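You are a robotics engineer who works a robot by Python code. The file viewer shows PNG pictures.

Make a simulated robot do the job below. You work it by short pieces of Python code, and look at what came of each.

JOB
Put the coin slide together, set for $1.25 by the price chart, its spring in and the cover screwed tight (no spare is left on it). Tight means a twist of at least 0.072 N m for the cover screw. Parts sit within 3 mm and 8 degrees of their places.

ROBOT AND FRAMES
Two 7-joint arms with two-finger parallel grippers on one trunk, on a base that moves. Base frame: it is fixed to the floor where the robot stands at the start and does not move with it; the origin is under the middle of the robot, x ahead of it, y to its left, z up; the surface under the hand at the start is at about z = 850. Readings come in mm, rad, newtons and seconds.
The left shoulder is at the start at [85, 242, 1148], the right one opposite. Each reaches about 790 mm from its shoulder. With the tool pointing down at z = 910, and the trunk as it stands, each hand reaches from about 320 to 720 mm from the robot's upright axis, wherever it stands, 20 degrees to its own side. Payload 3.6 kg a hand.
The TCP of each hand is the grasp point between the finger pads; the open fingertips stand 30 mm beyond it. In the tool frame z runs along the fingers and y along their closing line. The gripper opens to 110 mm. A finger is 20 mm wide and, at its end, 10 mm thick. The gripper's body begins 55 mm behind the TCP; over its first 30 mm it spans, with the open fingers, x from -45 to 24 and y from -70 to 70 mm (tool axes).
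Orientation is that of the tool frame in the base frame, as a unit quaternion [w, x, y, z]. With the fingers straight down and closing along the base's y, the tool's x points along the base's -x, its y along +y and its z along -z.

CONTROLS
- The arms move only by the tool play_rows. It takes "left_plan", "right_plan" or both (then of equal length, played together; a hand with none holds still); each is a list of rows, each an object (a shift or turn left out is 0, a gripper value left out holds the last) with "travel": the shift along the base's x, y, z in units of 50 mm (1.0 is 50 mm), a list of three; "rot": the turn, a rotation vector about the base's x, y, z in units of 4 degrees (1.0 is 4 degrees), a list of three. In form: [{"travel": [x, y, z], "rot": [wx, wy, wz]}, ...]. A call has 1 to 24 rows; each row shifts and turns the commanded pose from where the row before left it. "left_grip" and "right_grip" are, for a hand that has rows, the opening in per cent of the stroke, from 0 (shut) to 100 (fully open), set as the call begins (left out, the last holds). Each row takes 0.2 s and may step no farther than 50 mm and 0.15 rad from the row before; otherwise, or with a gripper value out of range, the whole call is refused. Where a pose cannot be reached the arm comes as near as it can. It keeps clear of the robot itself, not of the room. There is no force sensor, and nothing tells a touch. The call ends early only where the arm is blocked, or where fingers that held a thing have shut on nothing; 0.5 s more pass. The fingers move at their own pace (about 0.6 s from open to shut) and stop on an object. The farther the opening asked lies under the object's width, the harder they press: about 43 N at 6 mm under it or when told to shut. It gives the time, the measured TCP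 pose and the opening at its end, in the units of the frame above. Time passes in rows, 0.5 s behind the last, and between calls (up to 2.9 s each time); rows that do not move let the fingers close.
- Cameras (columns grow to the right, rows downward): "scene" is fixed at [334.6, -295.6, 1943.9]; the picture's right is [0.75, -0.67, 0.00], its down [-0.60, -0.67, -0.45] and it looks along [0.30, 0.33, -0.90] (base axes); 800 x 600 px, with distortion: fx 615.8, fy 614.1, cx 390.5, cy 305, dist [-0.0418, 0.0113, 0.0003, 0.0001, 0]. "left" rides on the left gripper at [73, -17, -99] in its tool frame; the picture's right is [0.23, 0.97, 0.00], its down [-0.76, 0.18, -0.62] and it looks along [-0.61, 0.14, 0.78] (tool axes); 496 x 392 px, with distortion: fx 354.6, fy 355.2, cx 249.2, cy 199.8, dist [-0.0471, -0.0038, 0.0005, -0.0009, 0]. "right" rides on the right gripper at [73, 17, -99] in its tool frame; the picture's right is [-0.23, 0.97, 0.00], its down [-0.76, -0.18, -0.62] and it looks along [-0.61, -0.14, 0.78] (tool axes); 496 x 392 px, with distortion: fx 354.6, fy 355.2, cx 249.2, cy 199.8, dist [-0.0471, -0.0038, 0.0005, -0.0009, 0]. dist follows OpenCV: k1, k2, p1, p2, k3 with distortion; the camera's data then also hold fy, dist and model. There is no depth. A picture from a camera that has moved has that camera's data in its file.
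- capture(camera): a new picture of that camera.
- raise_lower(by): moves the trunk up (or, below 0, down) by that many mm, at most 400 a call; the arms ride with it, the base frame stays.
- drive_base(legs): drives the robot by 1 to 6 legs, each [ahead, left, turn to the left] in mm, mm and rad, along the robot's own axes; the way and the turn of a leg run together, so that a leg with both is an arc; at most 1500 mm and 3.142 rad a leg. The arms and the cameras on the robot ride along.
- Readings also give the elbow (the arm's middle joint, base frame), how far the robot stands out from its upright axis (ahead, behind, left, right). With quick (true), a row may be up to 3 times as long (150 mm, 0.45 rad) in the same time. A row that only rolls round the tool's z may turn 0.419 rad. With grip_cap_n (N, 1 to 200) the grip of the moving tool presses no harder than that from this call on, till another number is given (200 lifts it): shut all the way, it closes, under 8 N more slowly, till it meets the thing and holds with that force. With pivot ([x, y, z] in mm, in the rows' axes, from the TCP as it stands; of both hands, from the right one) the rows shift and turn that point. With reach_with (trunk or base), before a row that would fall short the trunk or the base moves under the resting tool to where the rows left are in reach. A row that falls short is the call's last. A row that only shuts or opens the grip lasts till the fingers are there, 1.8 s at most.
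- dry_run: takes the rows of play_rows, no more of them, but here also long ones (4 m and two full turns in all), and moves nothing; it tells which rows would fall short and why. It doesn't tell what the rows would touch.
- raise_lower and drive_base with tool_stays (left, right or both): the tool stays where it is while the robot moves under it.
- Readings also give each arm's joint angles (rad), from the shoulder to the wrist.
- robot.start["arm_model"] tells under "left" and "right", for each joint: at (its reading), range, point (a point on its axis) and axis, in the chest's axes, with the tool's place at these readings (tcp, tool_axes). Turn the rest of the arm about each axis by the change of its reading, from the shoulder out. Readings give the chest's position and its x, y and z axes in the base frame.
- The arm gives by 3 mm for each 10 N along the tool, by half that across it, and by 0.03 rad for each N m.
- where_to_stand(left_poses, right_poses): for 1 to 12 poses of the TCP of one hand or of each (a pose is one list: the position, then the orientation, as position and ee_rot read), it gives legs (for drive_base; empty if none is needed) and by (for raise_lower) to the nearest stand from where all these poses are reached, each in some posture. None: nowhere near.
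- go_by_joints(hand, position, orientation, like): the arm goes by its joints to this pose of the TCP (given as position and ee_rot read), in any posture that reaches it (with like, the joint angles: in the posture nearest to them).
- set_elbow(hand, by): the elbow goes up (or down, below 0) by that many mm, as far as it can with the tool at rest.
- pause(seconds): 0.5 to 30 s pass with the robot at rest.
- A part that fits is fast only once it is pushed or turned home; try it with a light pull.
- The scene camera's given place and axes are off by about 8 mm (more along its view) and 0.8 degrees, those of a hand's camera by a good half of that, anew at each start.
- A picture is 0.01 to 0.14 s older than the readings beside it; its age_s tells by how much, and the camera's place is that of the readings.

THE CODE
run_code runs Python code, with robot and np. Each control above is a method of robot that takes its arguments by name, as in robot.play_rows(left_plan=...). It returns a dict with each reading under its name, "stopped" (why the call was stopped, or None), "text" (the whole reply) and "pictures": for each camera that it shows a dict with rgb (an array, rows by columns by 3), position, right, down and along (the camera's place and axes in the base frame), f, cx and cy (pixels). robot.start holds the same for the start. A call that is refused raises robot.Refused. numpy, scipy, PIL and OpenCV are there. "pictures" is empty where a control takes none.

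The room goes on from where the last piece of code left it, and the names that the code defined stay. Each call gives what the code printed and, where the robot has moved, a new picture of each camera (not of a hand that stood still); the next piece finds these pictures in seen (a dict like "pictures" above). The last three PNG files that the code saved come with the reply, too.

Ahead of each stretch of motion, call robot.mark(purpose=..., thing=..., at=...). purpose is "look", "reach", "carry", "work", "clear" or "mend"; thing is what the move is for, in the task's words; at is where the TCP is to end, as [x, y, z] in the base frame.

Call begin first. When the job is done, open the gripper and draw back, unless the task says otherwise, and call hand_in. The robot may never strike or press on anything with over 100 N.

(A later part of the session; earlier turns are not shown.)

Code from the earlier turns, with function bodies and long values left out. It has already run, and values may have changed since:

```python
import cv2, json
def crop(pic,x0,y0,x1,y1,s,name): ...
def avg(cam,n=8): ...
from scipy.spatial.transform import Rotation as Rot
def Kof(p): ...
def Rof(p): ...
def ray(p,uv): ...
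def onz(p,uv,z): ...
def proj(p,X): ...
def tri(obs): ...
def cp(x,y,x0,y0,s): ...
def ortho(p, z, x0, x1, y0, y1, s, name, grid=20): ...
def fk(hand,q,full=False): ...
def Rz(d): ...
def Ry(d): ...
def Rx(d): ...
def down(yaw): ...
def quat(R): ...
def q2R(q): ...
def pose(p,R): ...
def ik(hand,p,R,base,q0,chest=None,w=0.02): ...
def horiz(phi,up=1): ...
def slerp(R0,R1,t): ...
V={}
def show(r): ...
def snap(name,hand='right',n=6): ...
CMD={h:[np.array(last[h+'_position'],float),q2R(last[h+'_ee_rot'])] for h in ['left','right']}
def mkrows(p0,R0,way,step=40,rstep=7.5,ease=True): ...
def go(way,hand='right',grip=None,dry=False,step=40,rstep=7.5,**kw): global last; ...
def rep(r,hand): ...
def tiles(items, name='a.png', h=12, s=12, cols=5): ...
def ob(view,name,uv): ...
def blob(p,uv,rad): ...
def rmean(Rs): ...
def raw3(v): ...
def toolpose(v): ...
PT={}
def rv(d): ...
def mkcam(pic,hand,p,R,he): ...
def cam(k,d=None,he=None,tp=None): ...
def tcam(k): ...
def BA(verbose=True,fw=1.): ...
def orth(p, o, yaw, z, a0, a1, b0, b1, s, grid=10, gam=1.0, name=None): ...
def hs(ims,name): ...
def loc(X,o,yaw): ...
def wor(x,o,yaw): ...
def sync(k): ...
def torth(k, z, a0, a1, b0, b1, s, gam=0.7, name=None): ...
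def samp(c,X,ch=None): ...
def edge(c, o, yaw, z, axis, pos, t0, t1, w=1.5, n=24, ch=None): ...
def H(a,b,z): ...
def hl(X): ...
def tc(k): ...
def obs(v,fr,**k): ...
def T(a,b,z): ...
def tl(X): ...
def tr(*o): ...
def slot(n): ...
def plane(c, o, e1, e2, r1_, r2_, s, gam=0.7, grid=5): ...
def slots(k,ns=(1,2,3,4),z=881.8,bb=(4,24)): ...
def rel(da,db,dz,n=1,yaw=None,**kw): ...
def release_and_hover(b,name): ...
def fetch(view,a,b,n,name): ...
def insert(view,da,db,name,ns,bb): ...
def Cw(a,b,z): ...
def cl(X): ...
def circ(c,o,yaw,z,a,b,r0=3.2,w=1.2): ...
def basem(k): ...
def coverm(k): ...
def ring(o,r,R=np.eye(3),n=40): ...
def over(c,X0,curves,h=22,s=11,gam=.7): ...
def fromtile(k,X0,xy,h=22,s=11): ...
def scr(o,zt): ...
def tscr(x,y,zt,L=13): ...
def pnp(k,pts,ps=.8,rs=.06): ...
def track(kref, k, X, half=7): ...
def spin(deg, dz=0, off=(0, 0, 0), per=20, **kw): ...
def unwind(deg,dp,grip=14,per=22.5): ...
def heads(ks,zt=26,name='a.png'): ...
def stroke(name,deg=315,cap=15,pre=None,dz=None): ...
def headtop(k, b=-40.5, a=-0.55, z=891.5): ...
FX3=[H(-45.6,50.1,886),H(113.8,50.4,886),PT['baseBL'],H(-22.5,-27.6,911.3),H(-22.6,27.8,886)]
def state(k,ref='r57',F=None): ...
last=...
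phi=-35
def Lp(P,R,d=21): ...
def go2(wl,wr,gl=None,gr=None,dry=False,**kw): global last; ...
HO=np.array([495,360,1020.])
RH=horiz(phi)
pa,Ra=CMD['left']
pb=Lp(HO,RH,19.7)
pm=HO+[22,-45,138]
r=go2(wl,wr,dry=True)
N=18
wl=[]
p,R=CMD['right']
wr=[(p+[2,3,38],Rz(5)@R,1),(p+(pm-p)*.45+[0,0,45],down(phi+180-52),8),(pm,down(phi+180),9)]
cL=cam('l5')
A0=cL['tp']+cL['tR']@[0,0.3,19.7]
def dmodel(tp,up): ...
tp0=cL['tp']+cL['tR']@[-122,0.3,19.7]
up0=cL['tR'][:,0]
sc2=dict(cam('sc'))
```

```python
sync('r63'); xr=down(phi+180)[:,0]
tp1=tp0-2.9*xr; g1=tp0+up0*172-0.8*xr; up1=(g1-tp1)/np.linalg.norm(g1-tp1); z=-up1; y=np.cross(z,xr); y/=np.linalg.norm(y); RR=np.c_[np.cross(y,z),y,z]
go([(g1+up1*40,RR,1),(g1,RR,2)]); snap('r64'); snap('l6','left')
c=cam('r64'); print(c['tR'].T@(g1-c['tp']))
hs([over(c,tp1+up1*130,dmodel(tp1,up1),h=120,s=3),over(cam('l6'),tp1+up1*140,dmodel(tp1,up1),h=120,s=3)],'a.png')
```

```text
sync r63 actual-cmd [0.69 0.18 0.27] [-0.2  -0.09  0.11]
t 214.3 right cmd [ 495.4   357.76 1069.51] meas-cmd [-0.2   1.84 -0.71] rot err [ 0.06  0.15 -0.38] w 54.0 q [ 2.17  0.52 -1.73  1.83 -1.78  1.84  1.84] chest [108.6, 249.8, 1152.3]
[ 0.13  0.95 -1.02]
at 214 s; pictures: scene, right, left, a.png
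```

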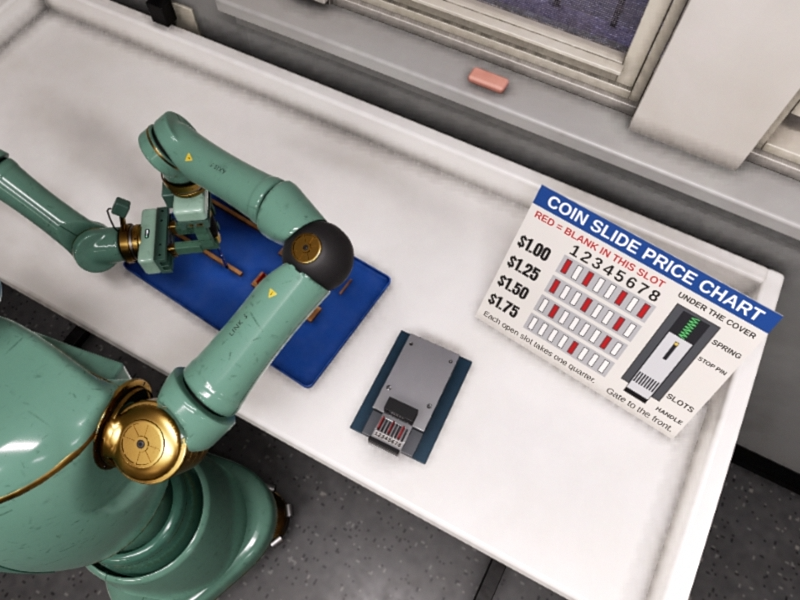

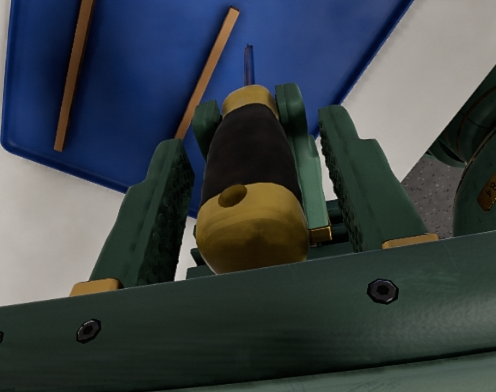

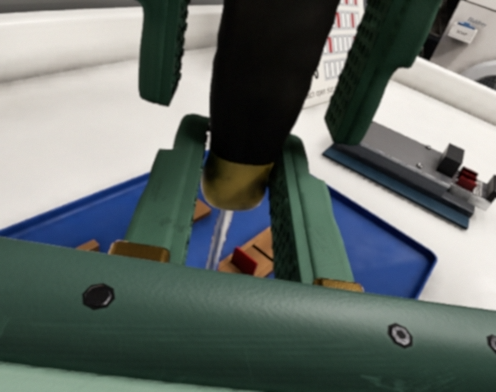

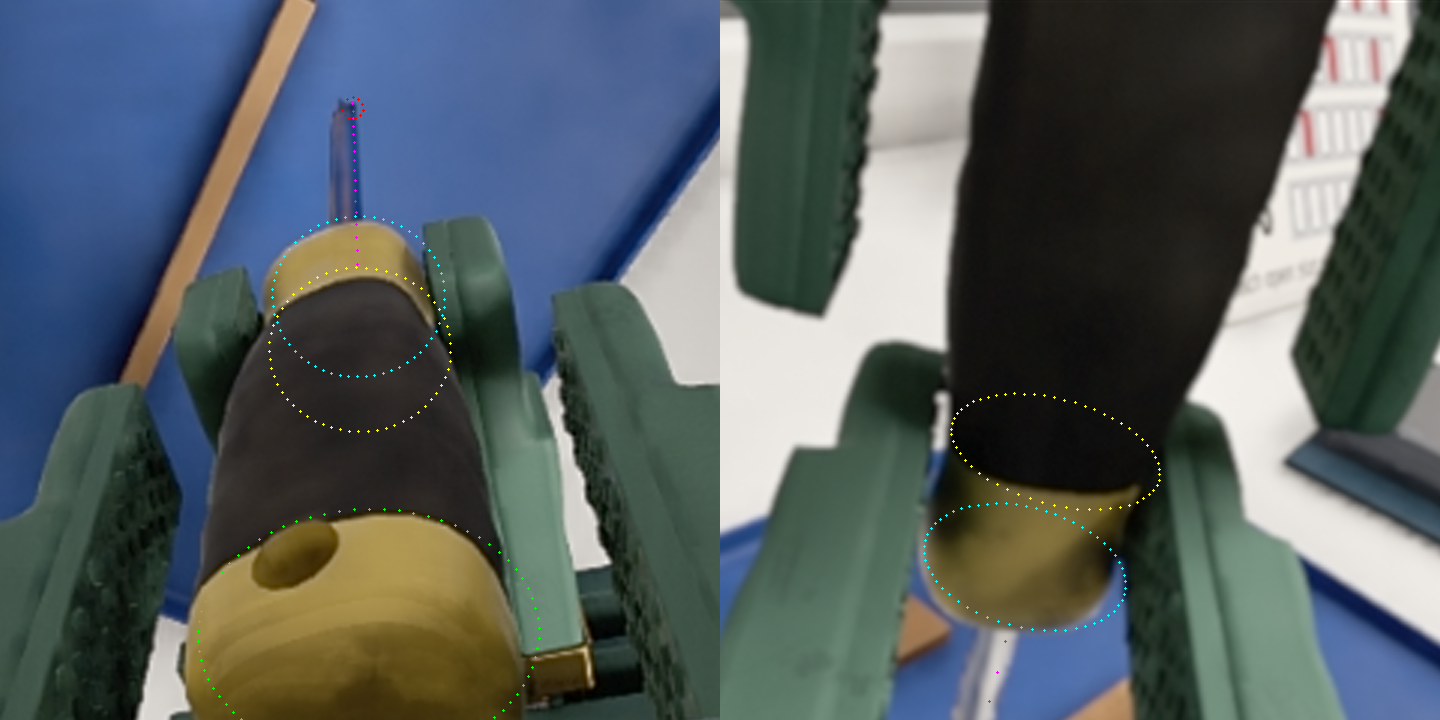

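```python
go([(CMD['right'][0],None,1)],grip=0,grip_cap_n=200); snap('r65')
if 27<last['right_gripper_width']<35:
    go([(CMD['left'][0],None,1)],hand='left',grip=58); snap('r66'); snap('l7','left'); sync('r66'); HAND=(CMD['right'][0].copy(),CMD['right'][1].copy())
    robot.mark(purpose='carry',thing='screwdriver',at=list(H(-.6,39.8,1060)))
    p,R=CMD['right']
    go([(p+xr*32+[0,0,4],None,1),(H(-.6,54,1078),down(-78),17),(H(-.6,39.8,1067),down(-71),2)])
    snap('r67'); crop(V['r67']['pic'],100,0,400,190,5,'b.png')
    hs([over(tcam(k),[0,0,125],dmodel(np.array([0,0,171.]),[0,0,-1]),h=30,s=8) for k in ['r65','r66','r67']],'a.png')
```

```text
t 214.8 right cmd [ 495.4   357.76 1069.51] meas-cmd [ 0.2   2.24 -0.31] rot err [ 0.06  0.15 -0.28] w 33.0 q [ 2.17  0.52 -1.73  1.83 -1.78  1.84  1.83] chest [108.4, 249.8, 1152.3]
t 215.4 left cmd [ 478.86  371.3  1020.  ] meas-cmd [ 2.44 -2.1  -0.4 ] rot err [ 0.15 -0.05 -0.23] w 58.1 q [ 1.95  0.34 -2.24  2.11 -0.58 -0.98 -0.43] chest [108.5, 249.8, 1152.3]
sync r66 actual-cmd [ 0.63  0.82 -0.7 ] [ 0.    0.22 -0.35]
t 220.5 right cmd [ 571.89  -28.79 1067.  ] meas-cmd [-0.59  1.49  0.3 ] rot err [-0.09  0.07 -0.04] w 33.0 q [ 2.41  1.7  -1.78  2.09 -2.51  2.64 -2.04] chest [108.0, 249.4, 1150.9]
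at 221 s; pictures: scene, right, left, b.png, a.png
```

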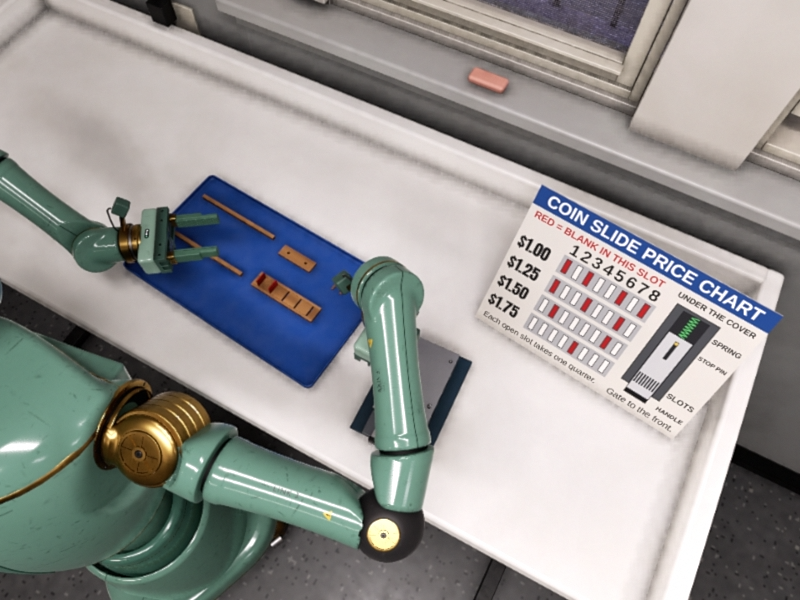

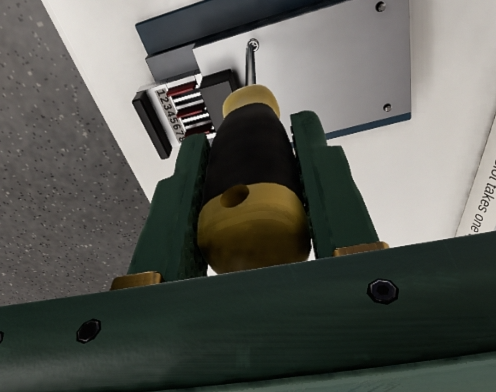

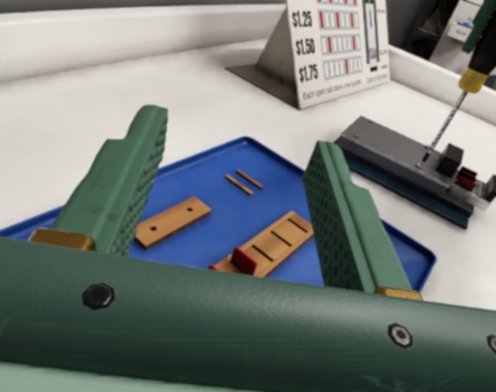

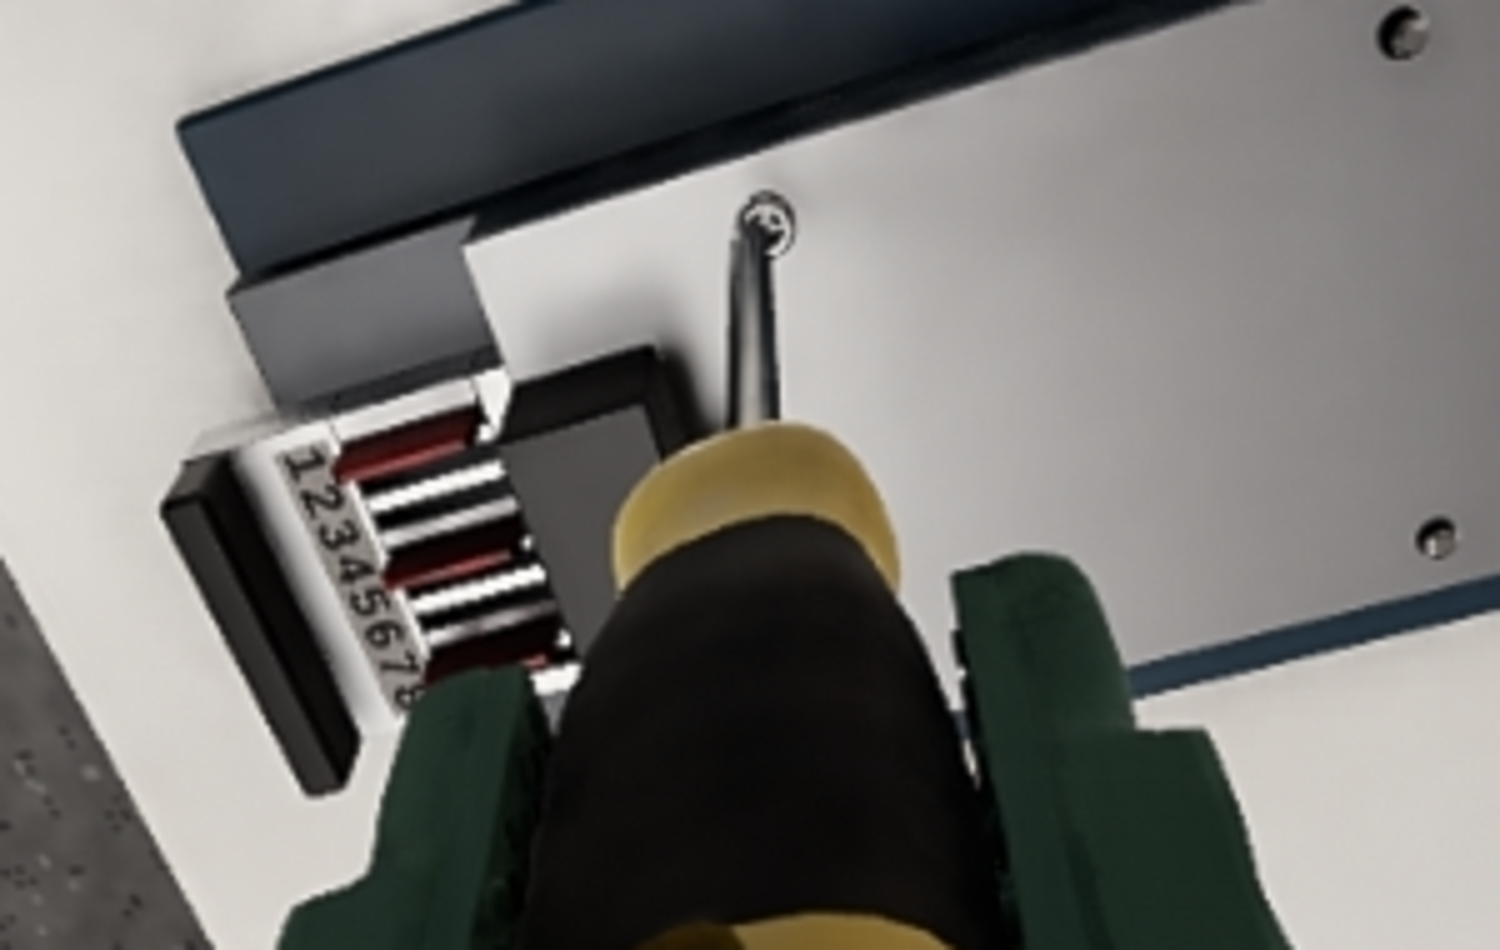

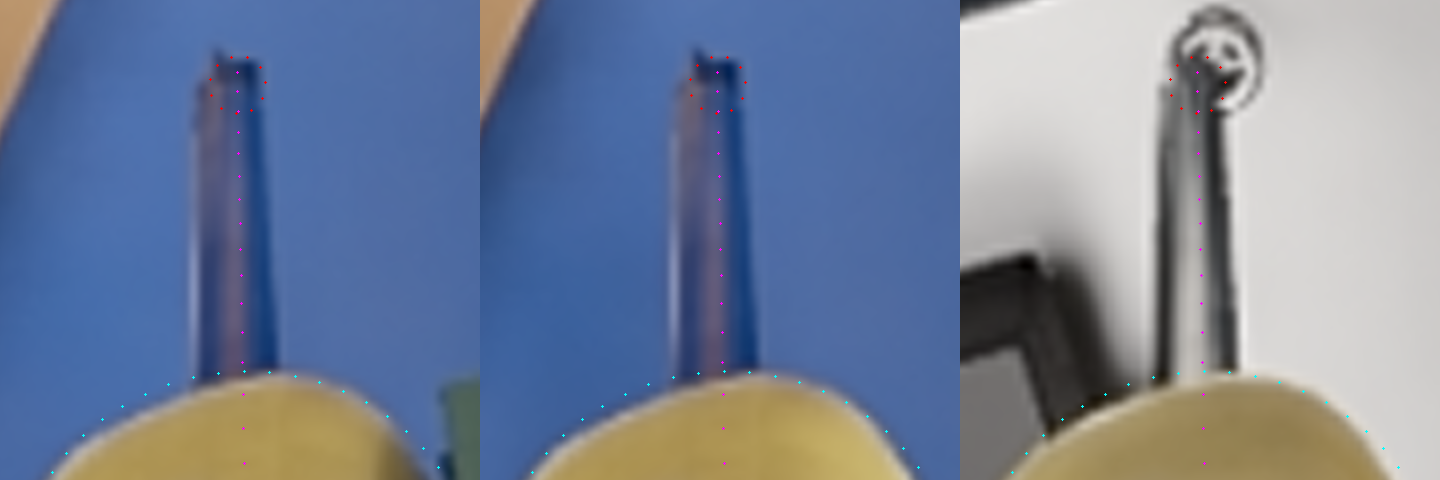

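```python
p=V['r67']['pic']
crop(p,0,0,496,392,2,'a.png')
t=tcam('r67'); uv=proj(t,[0.6,-0.7,171]); print(uv)
crop(p,int(uv[0])-40,int(uv[1])-40,int(uv[0])+40,int(uv[1])+40,11,'b.png')
ps=avg('scene',4); crop(ps,0,0,800,600,1.5,'c.png')
print(FX3, [hl(x) for x in FX3])
print(last['text'])
```

```text
[249.28  45.39]
[array([526.33, -36.23, 886.  ]), array([673.83,  24.19, 886.  ]), array([674.27,  49.21, 855.7 ]), array([577.04, -99.47, 911.3 ]), array([556.05, -48.2 , 886.  ])] [array([-45.6,  50.1, 886. ]), array([113.8,  50.4, 886. ]), array([123.65,  73.4 , 855.7 ]), array([-22.5, -27.6, 911.3]), array([-22.6,  27.8, 886. ])]
time_s: 220.5
left_position: [480.4, 370.4, 1020.3]
left_ee_rot: [0.212, 0.675, -0.214, 0.674]
left_gripper_width: 58.1
left_joint angles: [1.953, 0.342, -2.244, 2.117, -0.572, -0.986, -0.433]
left_elbow: [223.1, 689.0, 1192.1]
right_position: [571.3, -27.3, 1067.3]
right_ee_rot: [0.0, 0.581, 0.814, -0.001]
right_gripper_width: 33.0
right_joint angles: [2.407, 1.696, -1.782, 2.089, -2.513, 2.642, -2.044]
right_elbow: [395.7, -224.9, 1139.7]
right joints allow a turn about the tool's z of: [5.236, -1.047]
trunk travel left (down, up): [-265.0, 498.0]
robot x, y, heading: [48.7, 217.4, 0.523]
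stands out: [498.0, 309.0, 395.0, 617.0]
chest position: [108.0, 249.4, 1150.9]
chest axes: [[0.8523, 0.4906, -0.1817], [-0.4988, 0.8667, 0.0002], [0.1576, 0.0905, 0.9834]]
at 221 s; pictures: a.png, b.png, c.png
```

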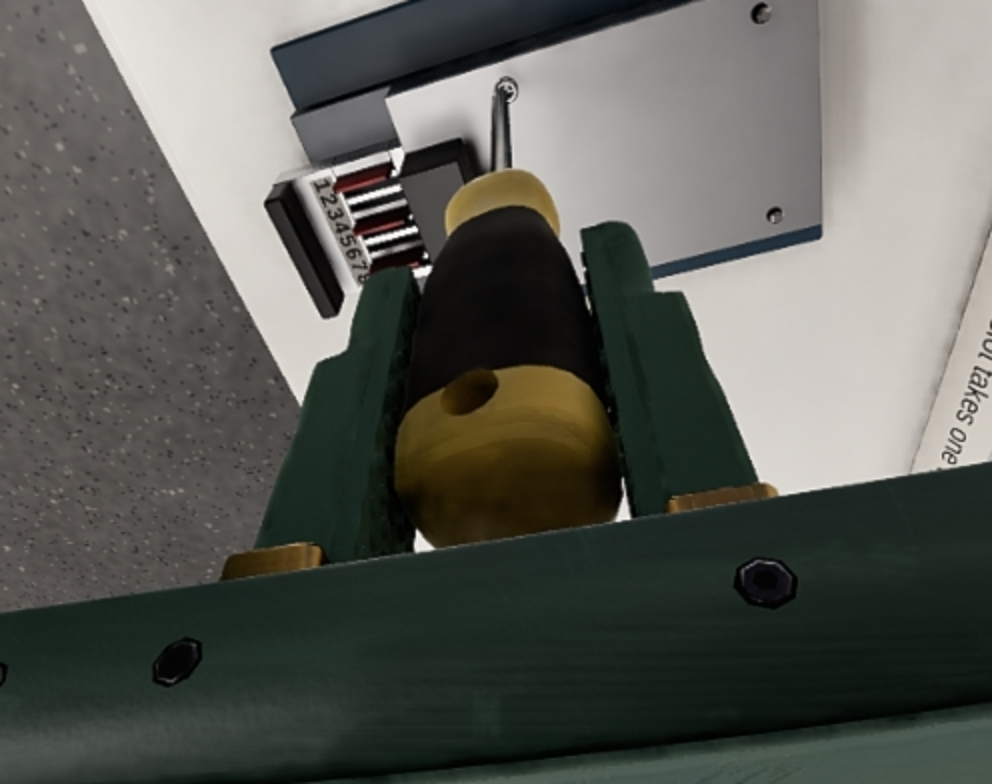

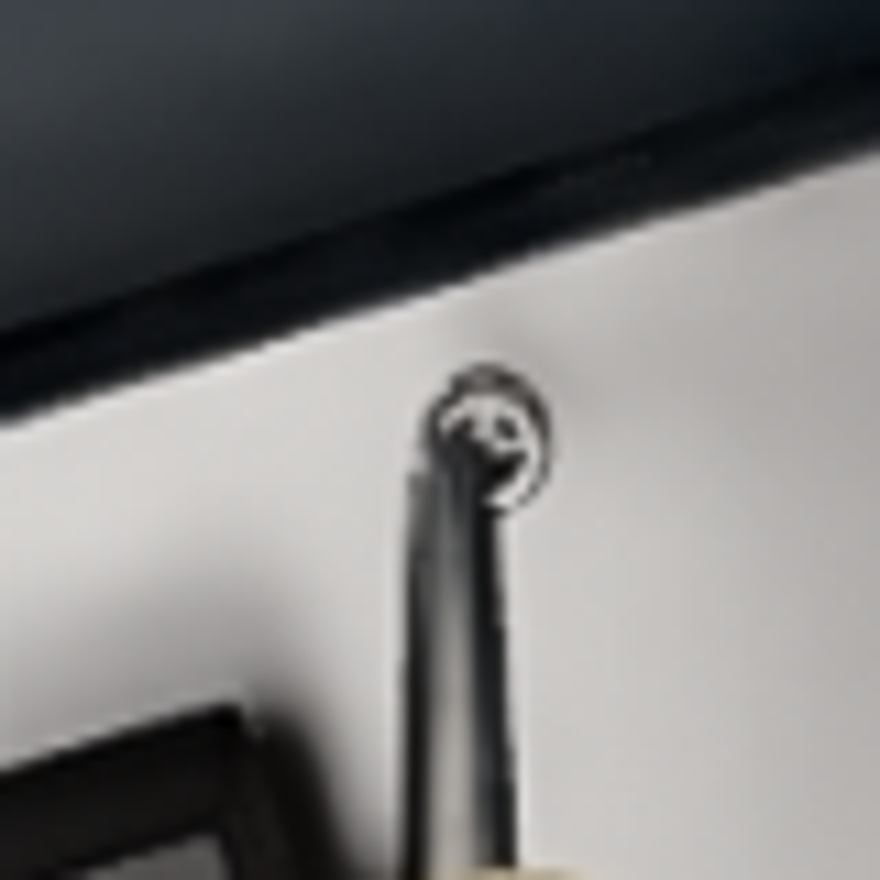

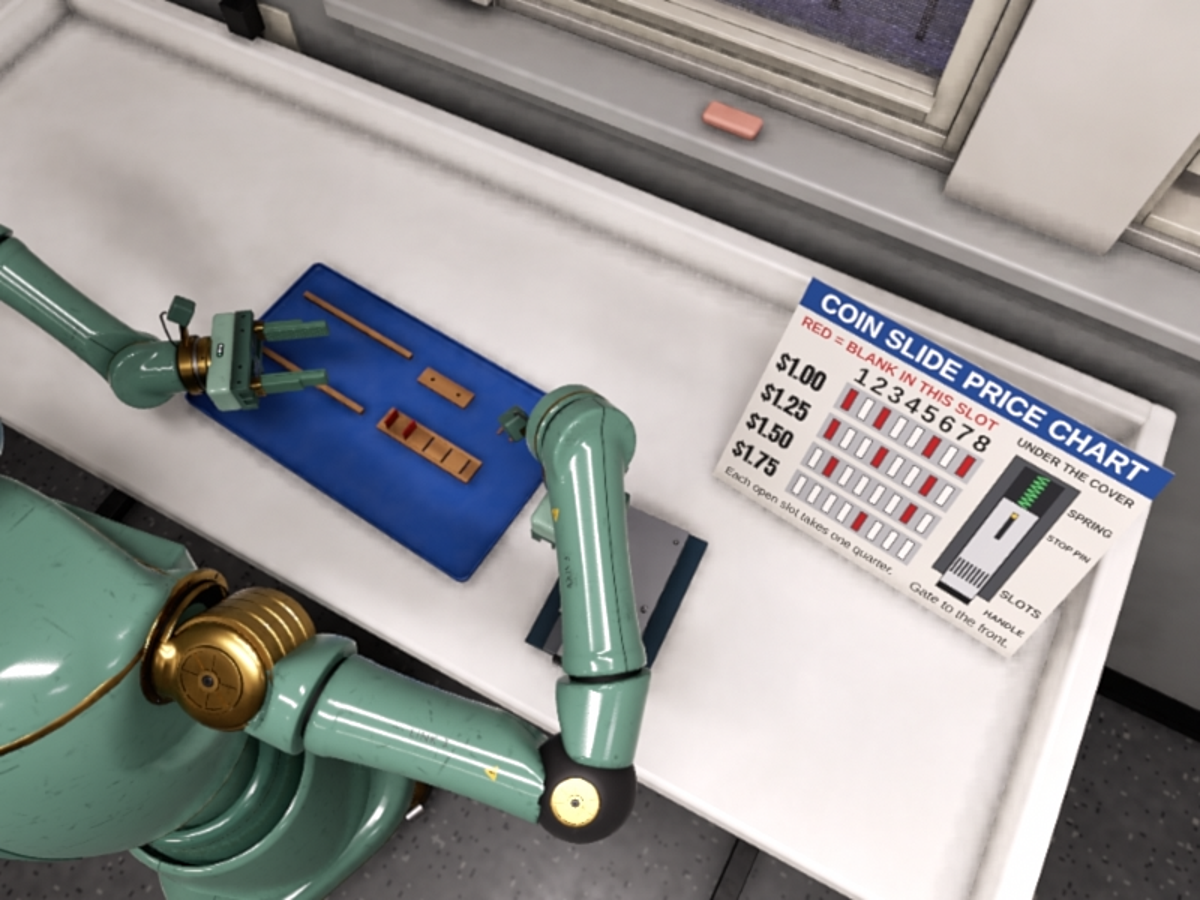

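```python
SL=H(-.6,39.8,890); SR=H(-.5,-40.4,890)
FX4=[H(-45.6,50.1,886),H(114,-49.6,886),H(-22.6,27.8,886),PT['baseFL'],H(-22.5,27.7,911.3)]
print({k:hl(v) for k,v in PT.items()})
c=cam('r67')
ims=[over(c,x,[np.array([x])],h=12,s=10) for x in FX4]
ims.append(over(c,SL,[ring(SL-[0,0,3.5],4.65,np.eye(3),40),np.array([SL])],h=12,s=10))
hs(ims,'a.png')
print(track('r57','r67',FX4,6))
print([proj(c,x) for x in FX4])
pl=snap('l8','left',8)
cl=cam('l8'); print(proj(cl,SL))
hs([over(cl,SL,[np.array([SL])],h=30,s=14)],'b.png')
```

```text
{'baseBL': array([123.72,  73.37, 855.44]), 'baseFL': array([-90.03,  74.26, 855.45]), 'baseFR': array([-89.65, -74.89, 855.45]), 'cBL': array([212.28, 495.66, 866.94]), 'cBR': array([201.83, 416.22, 866.96]), 'cFL': array([118.14, 507.88, 866.9 ]), 'cFR': array([107.82, 428.68, 866.95]), 'corBL': array([233.19, 503.12, 866.95]), 'corBR': array([220.05, 403.61, 866.96]), 'corFL': array([ 75.45, 523.33, 866.99]), 'corFR': array([ 63.1 , 424.48, 866.96]), 'drvhole': array([ 32.7 , 562.54, 884.22]), 'gateBL': array([ 95.12, 498.3 , 892.62]), 'gateBR': array([ 88.04, 443.63, 892.54]), 'gateFL': array([ 72.46, 501.34, 892.53]), 'holeL': array([ -0.45,  39.59, 881.81]), 'holeR': array([ -0.33, -40.72, 881.78]), 'pin': array([ 37.59,  -0.35, 878.05]), 'pinB': array([224.42, 569.43, 876.91]), 'pinF': array([179.66, 574.94, 876.95]), 'railLo': array([-44.98,  49.47, 881.82]), 'railRo': array([-44.69, -50.13, 881.82]), 's1b': array([132.12, 603.77, 876.91]), 's1f': array([107.56, 607.2 , 876.92]), 's8b': array([126.31, 558.59, 876.87]), 's8f': array([101.8 , 562.12, 876.93]), 'sBL': array([239.94, 596.96, 876.91]), 'sBR': array([232.93, 538.69, 876.94]), 'floorFR': array([-89.77, -50.  , 866.22]), 'railLi': array([-44.82,  29.29, 881.86]), 'railRi': array([-44.94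, -29.99, 881.79]), 'railRib': array([-44.94, -30.5 , 866.3 ]), 'rkBL': array([114.18, 382.46, 860.37]), 'rkBR': array([ 95.13, 233.8 , 860.38]), 'rkFL': array([ 79.83, 386.74, 860.34]), 'rkFR': array([ 60.57, 238.61, 860.41]), 'srBL': array([191.13, 372.57, 859.43]), 'srBR': array([180.88, 293.42, 859.43]), 'srFL': array([165.82, 375.74, 859.43]), 'srFR': array([156.3 , 296.74, 859.42]), 'railLb': array([113.99,  48.86, 881.81]), 'railRb': array([113.98, -50.36, 881.8 ]), 'wallL': array([108.19,  28.2 , 881.79]), 'wallR': array([108.42, -29.44, 881.82]), 'scr1': array([176.53, 356.18, 870.44]), 'scr2': array([171.01, 312.89, 870.44]), 'kgBR': array([-21.75, -27.08, 912.92]), 'kgFR': array([-44.76, -27.67, 911.55])}
[(array([526.33, -36.23, 886.  ]), array([192.04,  48.28])), (array([556.05, -48.2 , 886.  ]), array([228.67,  68.04])), (array([476.07, -30.62, 855.45]), array([136.69,  20.49]))]
[array([190.49,  48.12]), array([410.09, 112.02]), array([228.69,  67.83]), array([133.26,  24.09]), array([227.27,  79.64])]
[418.92 166.31]
at 221 s; pictures: a.png, b.png
```

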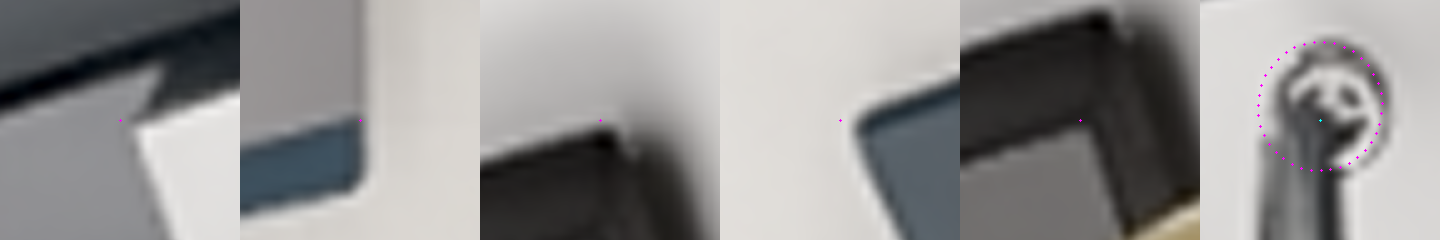

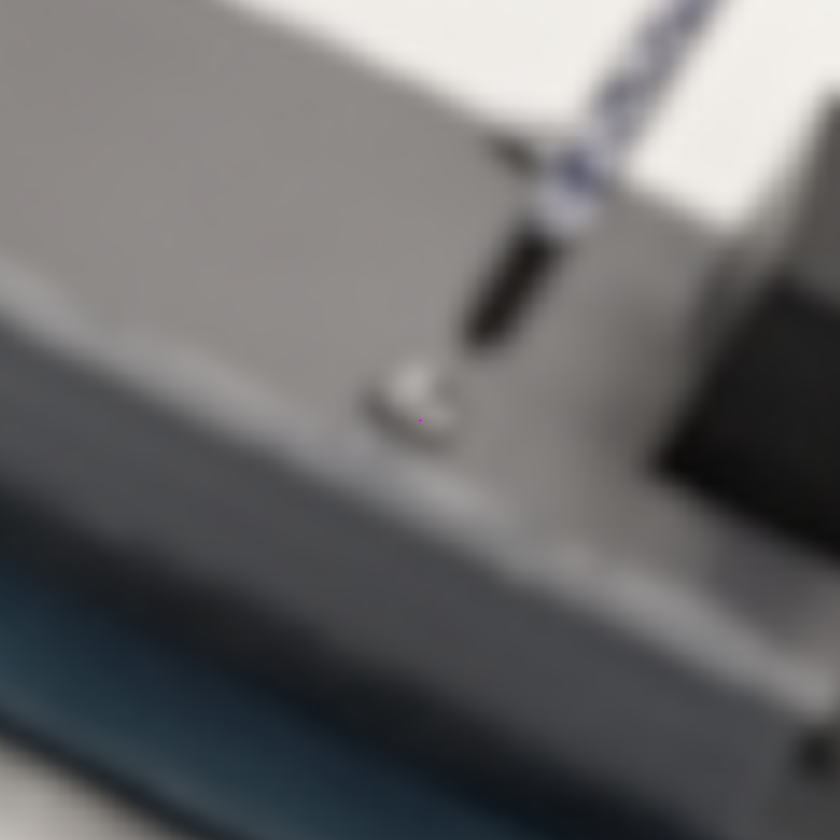

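```python
pts=[(FX4[0],[191.8,48.8]),(FX4[1],[410.3,111.6]),(FX4[2],[230.0,68.3]),(FX4[3],[134.66,24.5]),(FX4[4],[228.0,79.7]),(SL-[0,0,3.5],proj(c,SL-[0,0,3.5])+[1.4,.4])]
pnp('r67',pts,ps=.8,rs=.15)
c=cam('r67'); print(hl(c['tp']),np.degrees(Rot.from_matrix(c['tR']@CMD['right'][1].T).as_rotvec()))
TIP=np.array([.6,-.4,171.])
print('tip',hl(c['tp']+c['tR']@TIP), 'screw in tool',c['tR'].T@(SL-c['tp']))
t=tcam('r67'); t6=tcam('r66')
cv=[np.array([TIP]),ring(TIP-[0,0,3],2.5,np.eye(3),30),ring(TIP-[0,0,12],3,np.eye(3),30)]
hs([over(t,TIP,cv,h=12,s=20),over(t6,TIP,cv,h=12,s=20),over(t6,TIP,[],h=12,s=20)],'a.png')
```

```text
pnp [-0.75  0.35  0.88  0.02  0.02 -0.06] [-0.09 -0.3   0.27  0.37 -0.25 -0.2  -0.06  0.09  0.42  0.17 -0.41 -0.06]
[  -1.3    42.27 1067.84] [-0.08  0.1  -0.1 ]
tip [ -2.02  42.79 896.84] screw in tool [ -2.3    1.2  177.84]
at 221 s; pictures: a.png
```

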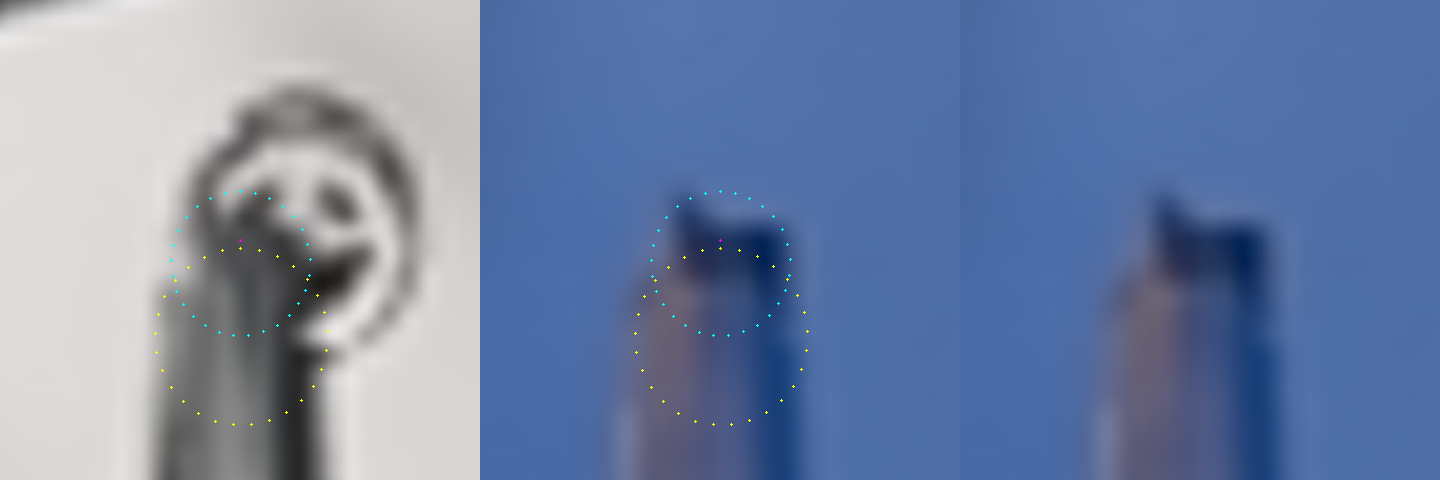

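```python
ims=[]
for k in ['r55','r56','r57','r61','t4f','r67']:
    c_=cam(k); row=[]
    for S in [SL,SR]:
        row.append(orth(c_,S,0,890,-8,8,-8,8,15,grid=0,gam=.8))
    print(k,hl(c_['tp']),proj(c_,SL),proj(c_,SR))
    ims.append(np.vstack(row))
hs(ims,'a.png')
for k in ['l1','l2','l3','l4','l5','r62','r63','r64','l6','r65','r66','l7']:
    print(k,cam(k)['tp'])
```

```text
r55 [176.68 354.54 907.95] [364.3  187.94] [-5036.73  1162.56]
r56 [176.82 355.85 897.07] [ -1.07 228.02] [-10723.59   2114.96]
r57 [ -1.26  39.75 933.96] [253.   129.15] [144.36 221.92]
r61 [ -0.96  39.62 916.33] [252.71 149.64] [ 53.83 145.96]
t4f [ -0.39  39.77 916.51] [252.53 148.21] [ 53.75 144.78]
r67 [  -1.3    42.27 1067.84] [252.62  46.14] [277.94 137.71]
l1 [ 329.99  550.02 1079.66]
l2 [417.59 396.58 925.63]
l3 [417.37 399.74 884.75]
l4 [420.16 399.82 931.4 ]
l5 [ 480.19  368.95 1019.43]
r62 [ 517.09  313.6  1159.22]
r63 [ 496.78  357.61 1143.8 ]
r64 [ 495.82  358.66 1068.51]
l6 [ 480.8   369.94 1020.14]
r65 [ 496.22  358.96 1068.88]
r66 [ 496.02  358.58 1068.82]
l7 [ 481.35  369.65 1019.59]
at 221 s; pictures: a.png
```

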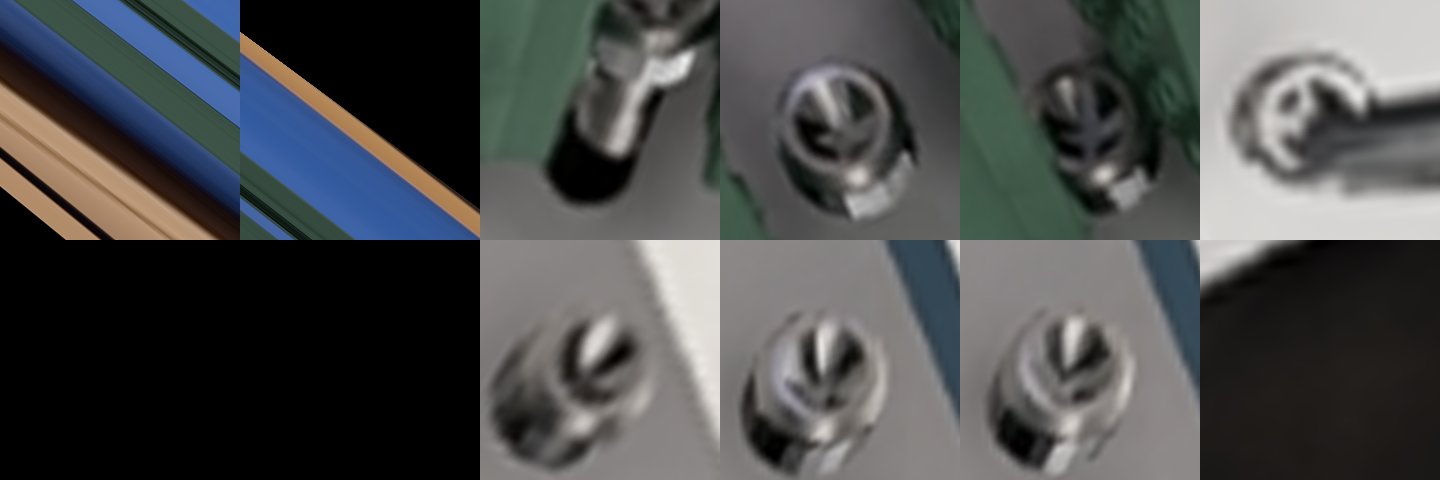

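```python
c=cam('r67'); CMD['right'][0]=c['tp'].copy()
TIP=np.array([-.4,-.55,171.])
R=CMD['right'][1]
tgt=CMD['right'][0]+R@[-1.9,1.75,5.0]
robot.mark(purpose='reach',thing='left cover screw',at=[float(x) for x in tgt-[0,0,5]])
go([(tgt,None,2)])
def look2(k,S,ref='r67'):
    snap(k,'right',6); snap('L'+k,'left',6)
    t=tcam(k); cl=cam('l8'); cl=dict(cl); cl['rgb']=V['L'+k]['pic']['rgb']
    hs([over(t,TIP,[np.array([TIP])],h=15,s=16),over(cl,S,[np.array([S])],h=20,s=12)],'a.png')
FX5=FX4+[H(100,40,886),H(100,-40,886)]
look2('r68',SL)
pnp('r68',track('r67','r68',FX5,8),ps=.8,rs=.15); c=cam('r68'); print(hl(c['tp']),'tip',hl(c['tp']+c['tR']@TIP))
```

```text
t 221.4 right cmd [ 572.59  -28.   1062.84] meas-cmd [ 0.51 -1.3  -1.54] rot err [-0.12  0.23 -0.04] w 33.0 q [ 2.38  1.7  -1.78  2.09 -2.48  2.59 -2.01] chest [106.2, 248.9, 1152.4]
pnp [-0.43  1.15  1.32  0.05 -0.05  0.05] [ 0.16  0.07  0.04  0.38 -0.05  0.22 -0.08 -0.1  -0.24 -0.11 -0.07 -0.8   0.22  0.22]
[   0.84   40.23 1062.22] tip [ -0.12  39.66 891.22]
at 221 s; pictures: scene, right, a.png
```

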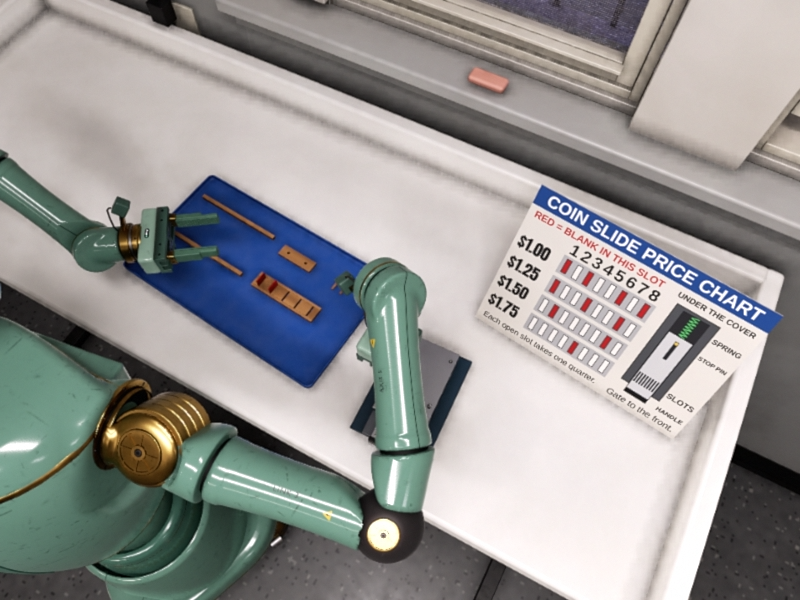

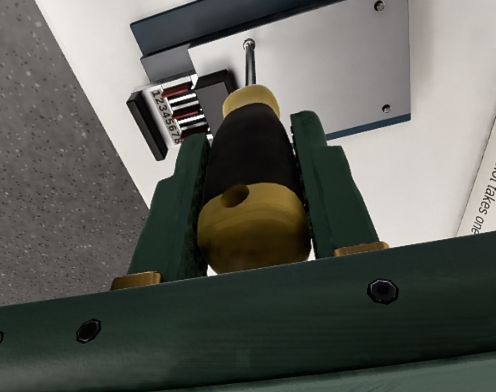

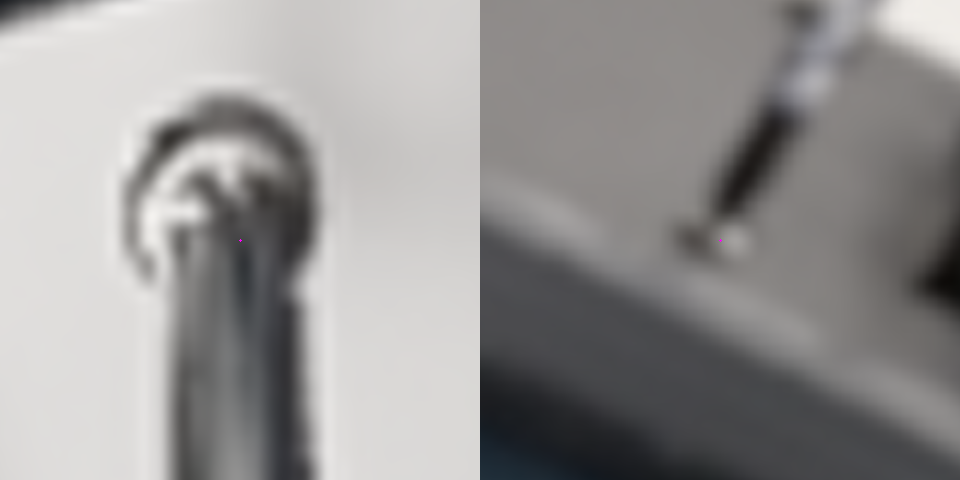

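```python
CMD['right'][0]=cam('r68')['tp'].copy()
RAD=np.array([.974,.227,0]); TAN=np.array([-.227,.974,0])
p0=CMD['right'][0]+R@(.35*RAD-.65*TAN)
go([(p0-[0,0,1],None,1),(p0-[0,0,5],None,2)])
def st(k,S,ref='r67',F=None):
    look2(k,S)
    pnp(k,track(ref,k,FX5 if F is None else F,8),ps=.8,rs=.15); c=cam(k); print(k,hl(c['tp']),'cmd',hl(CMD['right'][0]),'tip',hl(c['tp']+c['tR']@TIP),'rot-cmd',np.degrees(Rot.from_matrix(c['tR']@CMD['right'][1].T).as_rotvec()))
st('r69',SL)
```

```text
t 222.2 right cmd [ 572.38  -27.56 1057.22] meas-cmd [ 0.02 -0.24  2.68] rot err [-0.55 -0.17 -0.04] w 33.0 q [ 2.37  1.7  -1.78  2.1  -2.48  2.57 -2.  ] chest [105.8, 249.1, 1152.3]
pnp [-0.74  0.42  0.08 -0.03 -0.01  0.07] [ 0.27 -0.1   0.27  0.52  0.    0.14  0.03 -0.21  0.01  0.16 -1.96 -1.23  0.19  0.31]
r69 [  -0.11   41.22 1059.64] cmd [   0.31   40.75 1057.22] tip [ -0.69  39.01 888.66] rot-cmd [-0.57 -0.23  0.02]
at 222 s; pictures: scene, left, a.png
```

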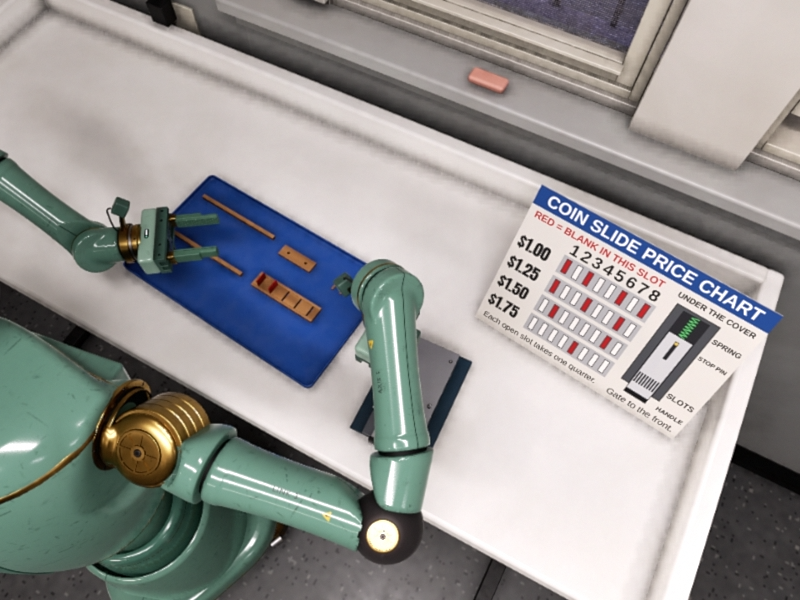

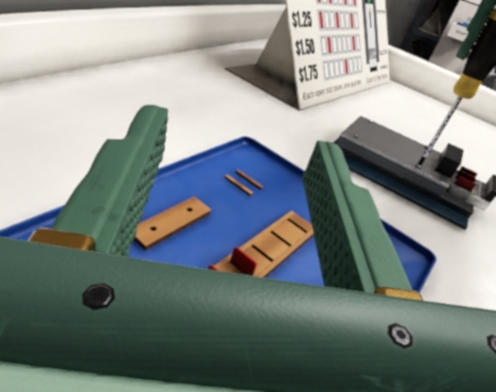

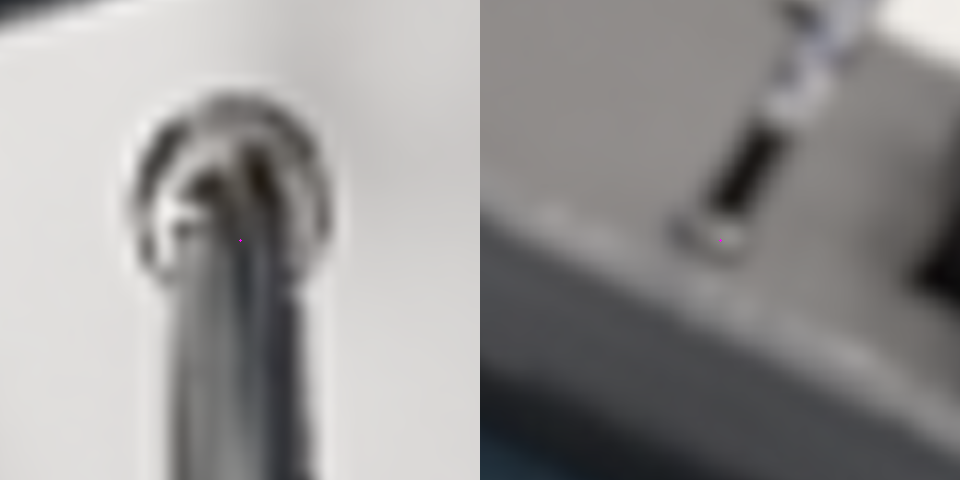

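```python
def shiftim(k0,k1,box):
    x0,y0,x1,y1=box
    A=V[k0]['pic']['rgb'][y0:y1,x0:x1].mean(2).astype(np.float32); B=V[k1]['pic']['rgb'][y0:y1,x0:x1].mean(2).astype(np.float32)
    W=np.eye(2,3,dtype=np.float32)
    try:
        cc,W=cv2.findTransformECC(A,B,W,cv2.MOTION_TRANSLATION,(3,100,1e-6),None,3); return np.r_[W[:,2],cc]
    except Exception as e: return None
def feats(k):
    c=cam(k); out=[]
    cand=[H(-45.6,50.1,886),H(-45.4,-49.9,886),H(113.8,50.4,886),H(114,-49.6,886),H(100,40,886),H(100,-40,886),PT['baseFL'],PT['baseFR'],PT['baseBL'],H(123.7,-75.5,855.45),H(-22.6,27.8,886)]
    for x in cand:
        u,v=proj(c,x)
        if 10<u<486 and 8<v<215 and not (160<u<350 and v>100) and not(212<u<290 and v>72): out.append(x)
    return out
def st2(k,ref,S,base='r69'):
    look2(k,S); pts=track(ref,k,feats(k),8); print(len(pts),'features')
    if len(pts)>=2: pnp(k,pts,ps=.8,rs=.15)
    c=cam(k); print(k,hl(c['tp']),'cmd',hl(CMD['right'][0]),'tip',hl(c['tp']+c['tR']@TIP),'rot-cmd',np.degrees(Rot.from_matrix(c['tR']@CMD['right'][1].T).as_rotvec()))
    print('handle hole shift',shiftim(base,k,(214,178,256,214)), 'q',last['right_joint angles'])
robot.mark(purpose='work',thing='left cover screw',at=[float(x) for x in CMD['right'][0]])
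spin(20,off=(-.4,-.55,0),per=10)
st2('r70','r69',SL)
print(shiftim('r68','r69',(214,178,256,214)))
```

```text
t 223.1 right cmd [ 572.55  -27.73 1057.22] meas-cmd [ 0.15 -0.97  0.48] rot err [-0.4   0.25  0.19] w 33.0 q [ 2.37  1.7  -1.79  2.09 -2.48  2.57 -1.66] chest [106.2, 249.1, 1152.1]
5 features
pnp [-0.44  0.22  0.56  0.01 -0.04  0.03] [-0.32 -0.06 -2.68  0.42  0.54 -0.26  0.04  0.09  0.76 -0.11]
r70 [   0.65   39.95 1058.34] cmd [   0.41   40.53 1057.22] tip [ -1.16  39.07 887.35] rot-cmd [-0.37  0.26  0.23]
handle hole shift [ 0.31 -0.31  0.98] q [2.372, 1.702, -1.789, 2.086, -2.478, 2.574, -1.658]
[0.   0.02 1.  ]
at 223 s; pictures: scene, right, left, a.png
```

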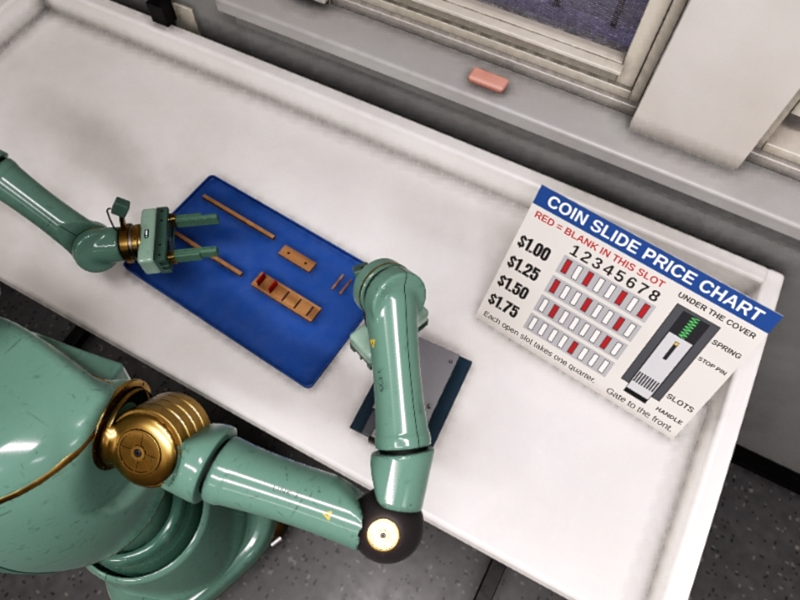

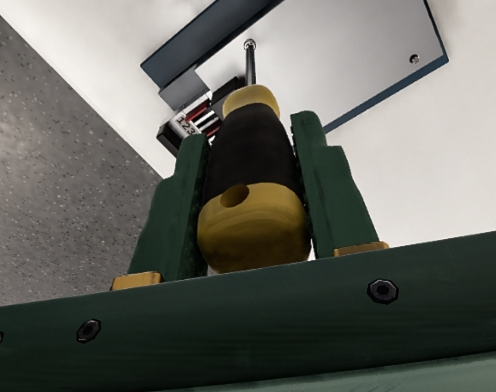

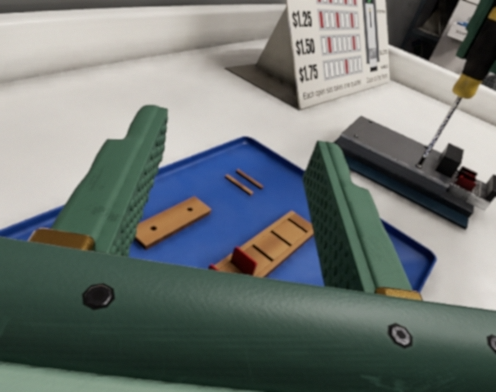

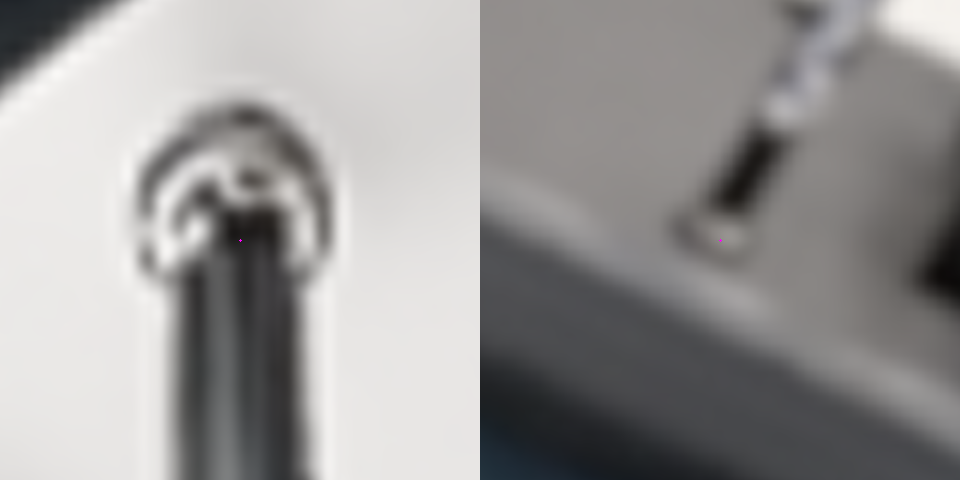

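```python
def lz(k,base='Lr68',box=(446,66,486,108),hb=(335,112,375,160),hb2=(440,185,485,232)):
    a=shiftim(base,'L'+k,box); b=shiftim(base,'L'+k,hb); b2=shiftim(base,'L'+k,hb2); d=a[:2]-(b[:2]+b2[:2])/2
    print(k,'collar px',d,'along axis (down) mm ~',d@np.array([-.52,.855])*1.15,'across',d@np.array([.855,.52])*1.1)
for k in ['r69','r70']: lz(k)
V['Lr67']=V['l8']; lz('r67')
spin(20,dz=-1.5,off=(-.4,-.55,0),per=10)
st2('r71','r70',SL); lz('r71')
```

```text
r69 collar px [0.04 1.16] along axis (down) mm ~ 1.1213877350091934 across 0.7017401968836785
r70 collar px [-0.55  1.09] along axis (down) mm ~ 1.3983225317001342 across 0.10763881781697275
r67 collar px [ 3.66 -1.92] along axis (down) mm ~ -4.077016282200813 across 2.345250174880028
t 224.0 right cmd [ 572.65  -27.95 1055.72] meas-cmd [0.25 0.05 2.38] rot err [-0.32  0.06  0.38] w 33.0 q [ 2.38  1.7  -1.79  2.09 -2.48  2.57 -1.31] chest [105.7, 249.1, 1152.2]
1 features
r71 [   1.2    39.86 1057.72] cmd [   0.42   40.3  1055.72] tip [ -0.3   39.08 886.73] rot-cmd [-0.37  0.15  0.34]
handle hole shift [ 0.15 -0.24  0.99] q [2.377, 1.703, -1.794, 2.087, -2.48, 2.573, -1.309]
r71 collar px [-0.6  1.4] along axis (down) mm ~ 1.738136843562126 across 0.23878408187627803
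at 224 s; pictures: scene, right, left, a.png
```

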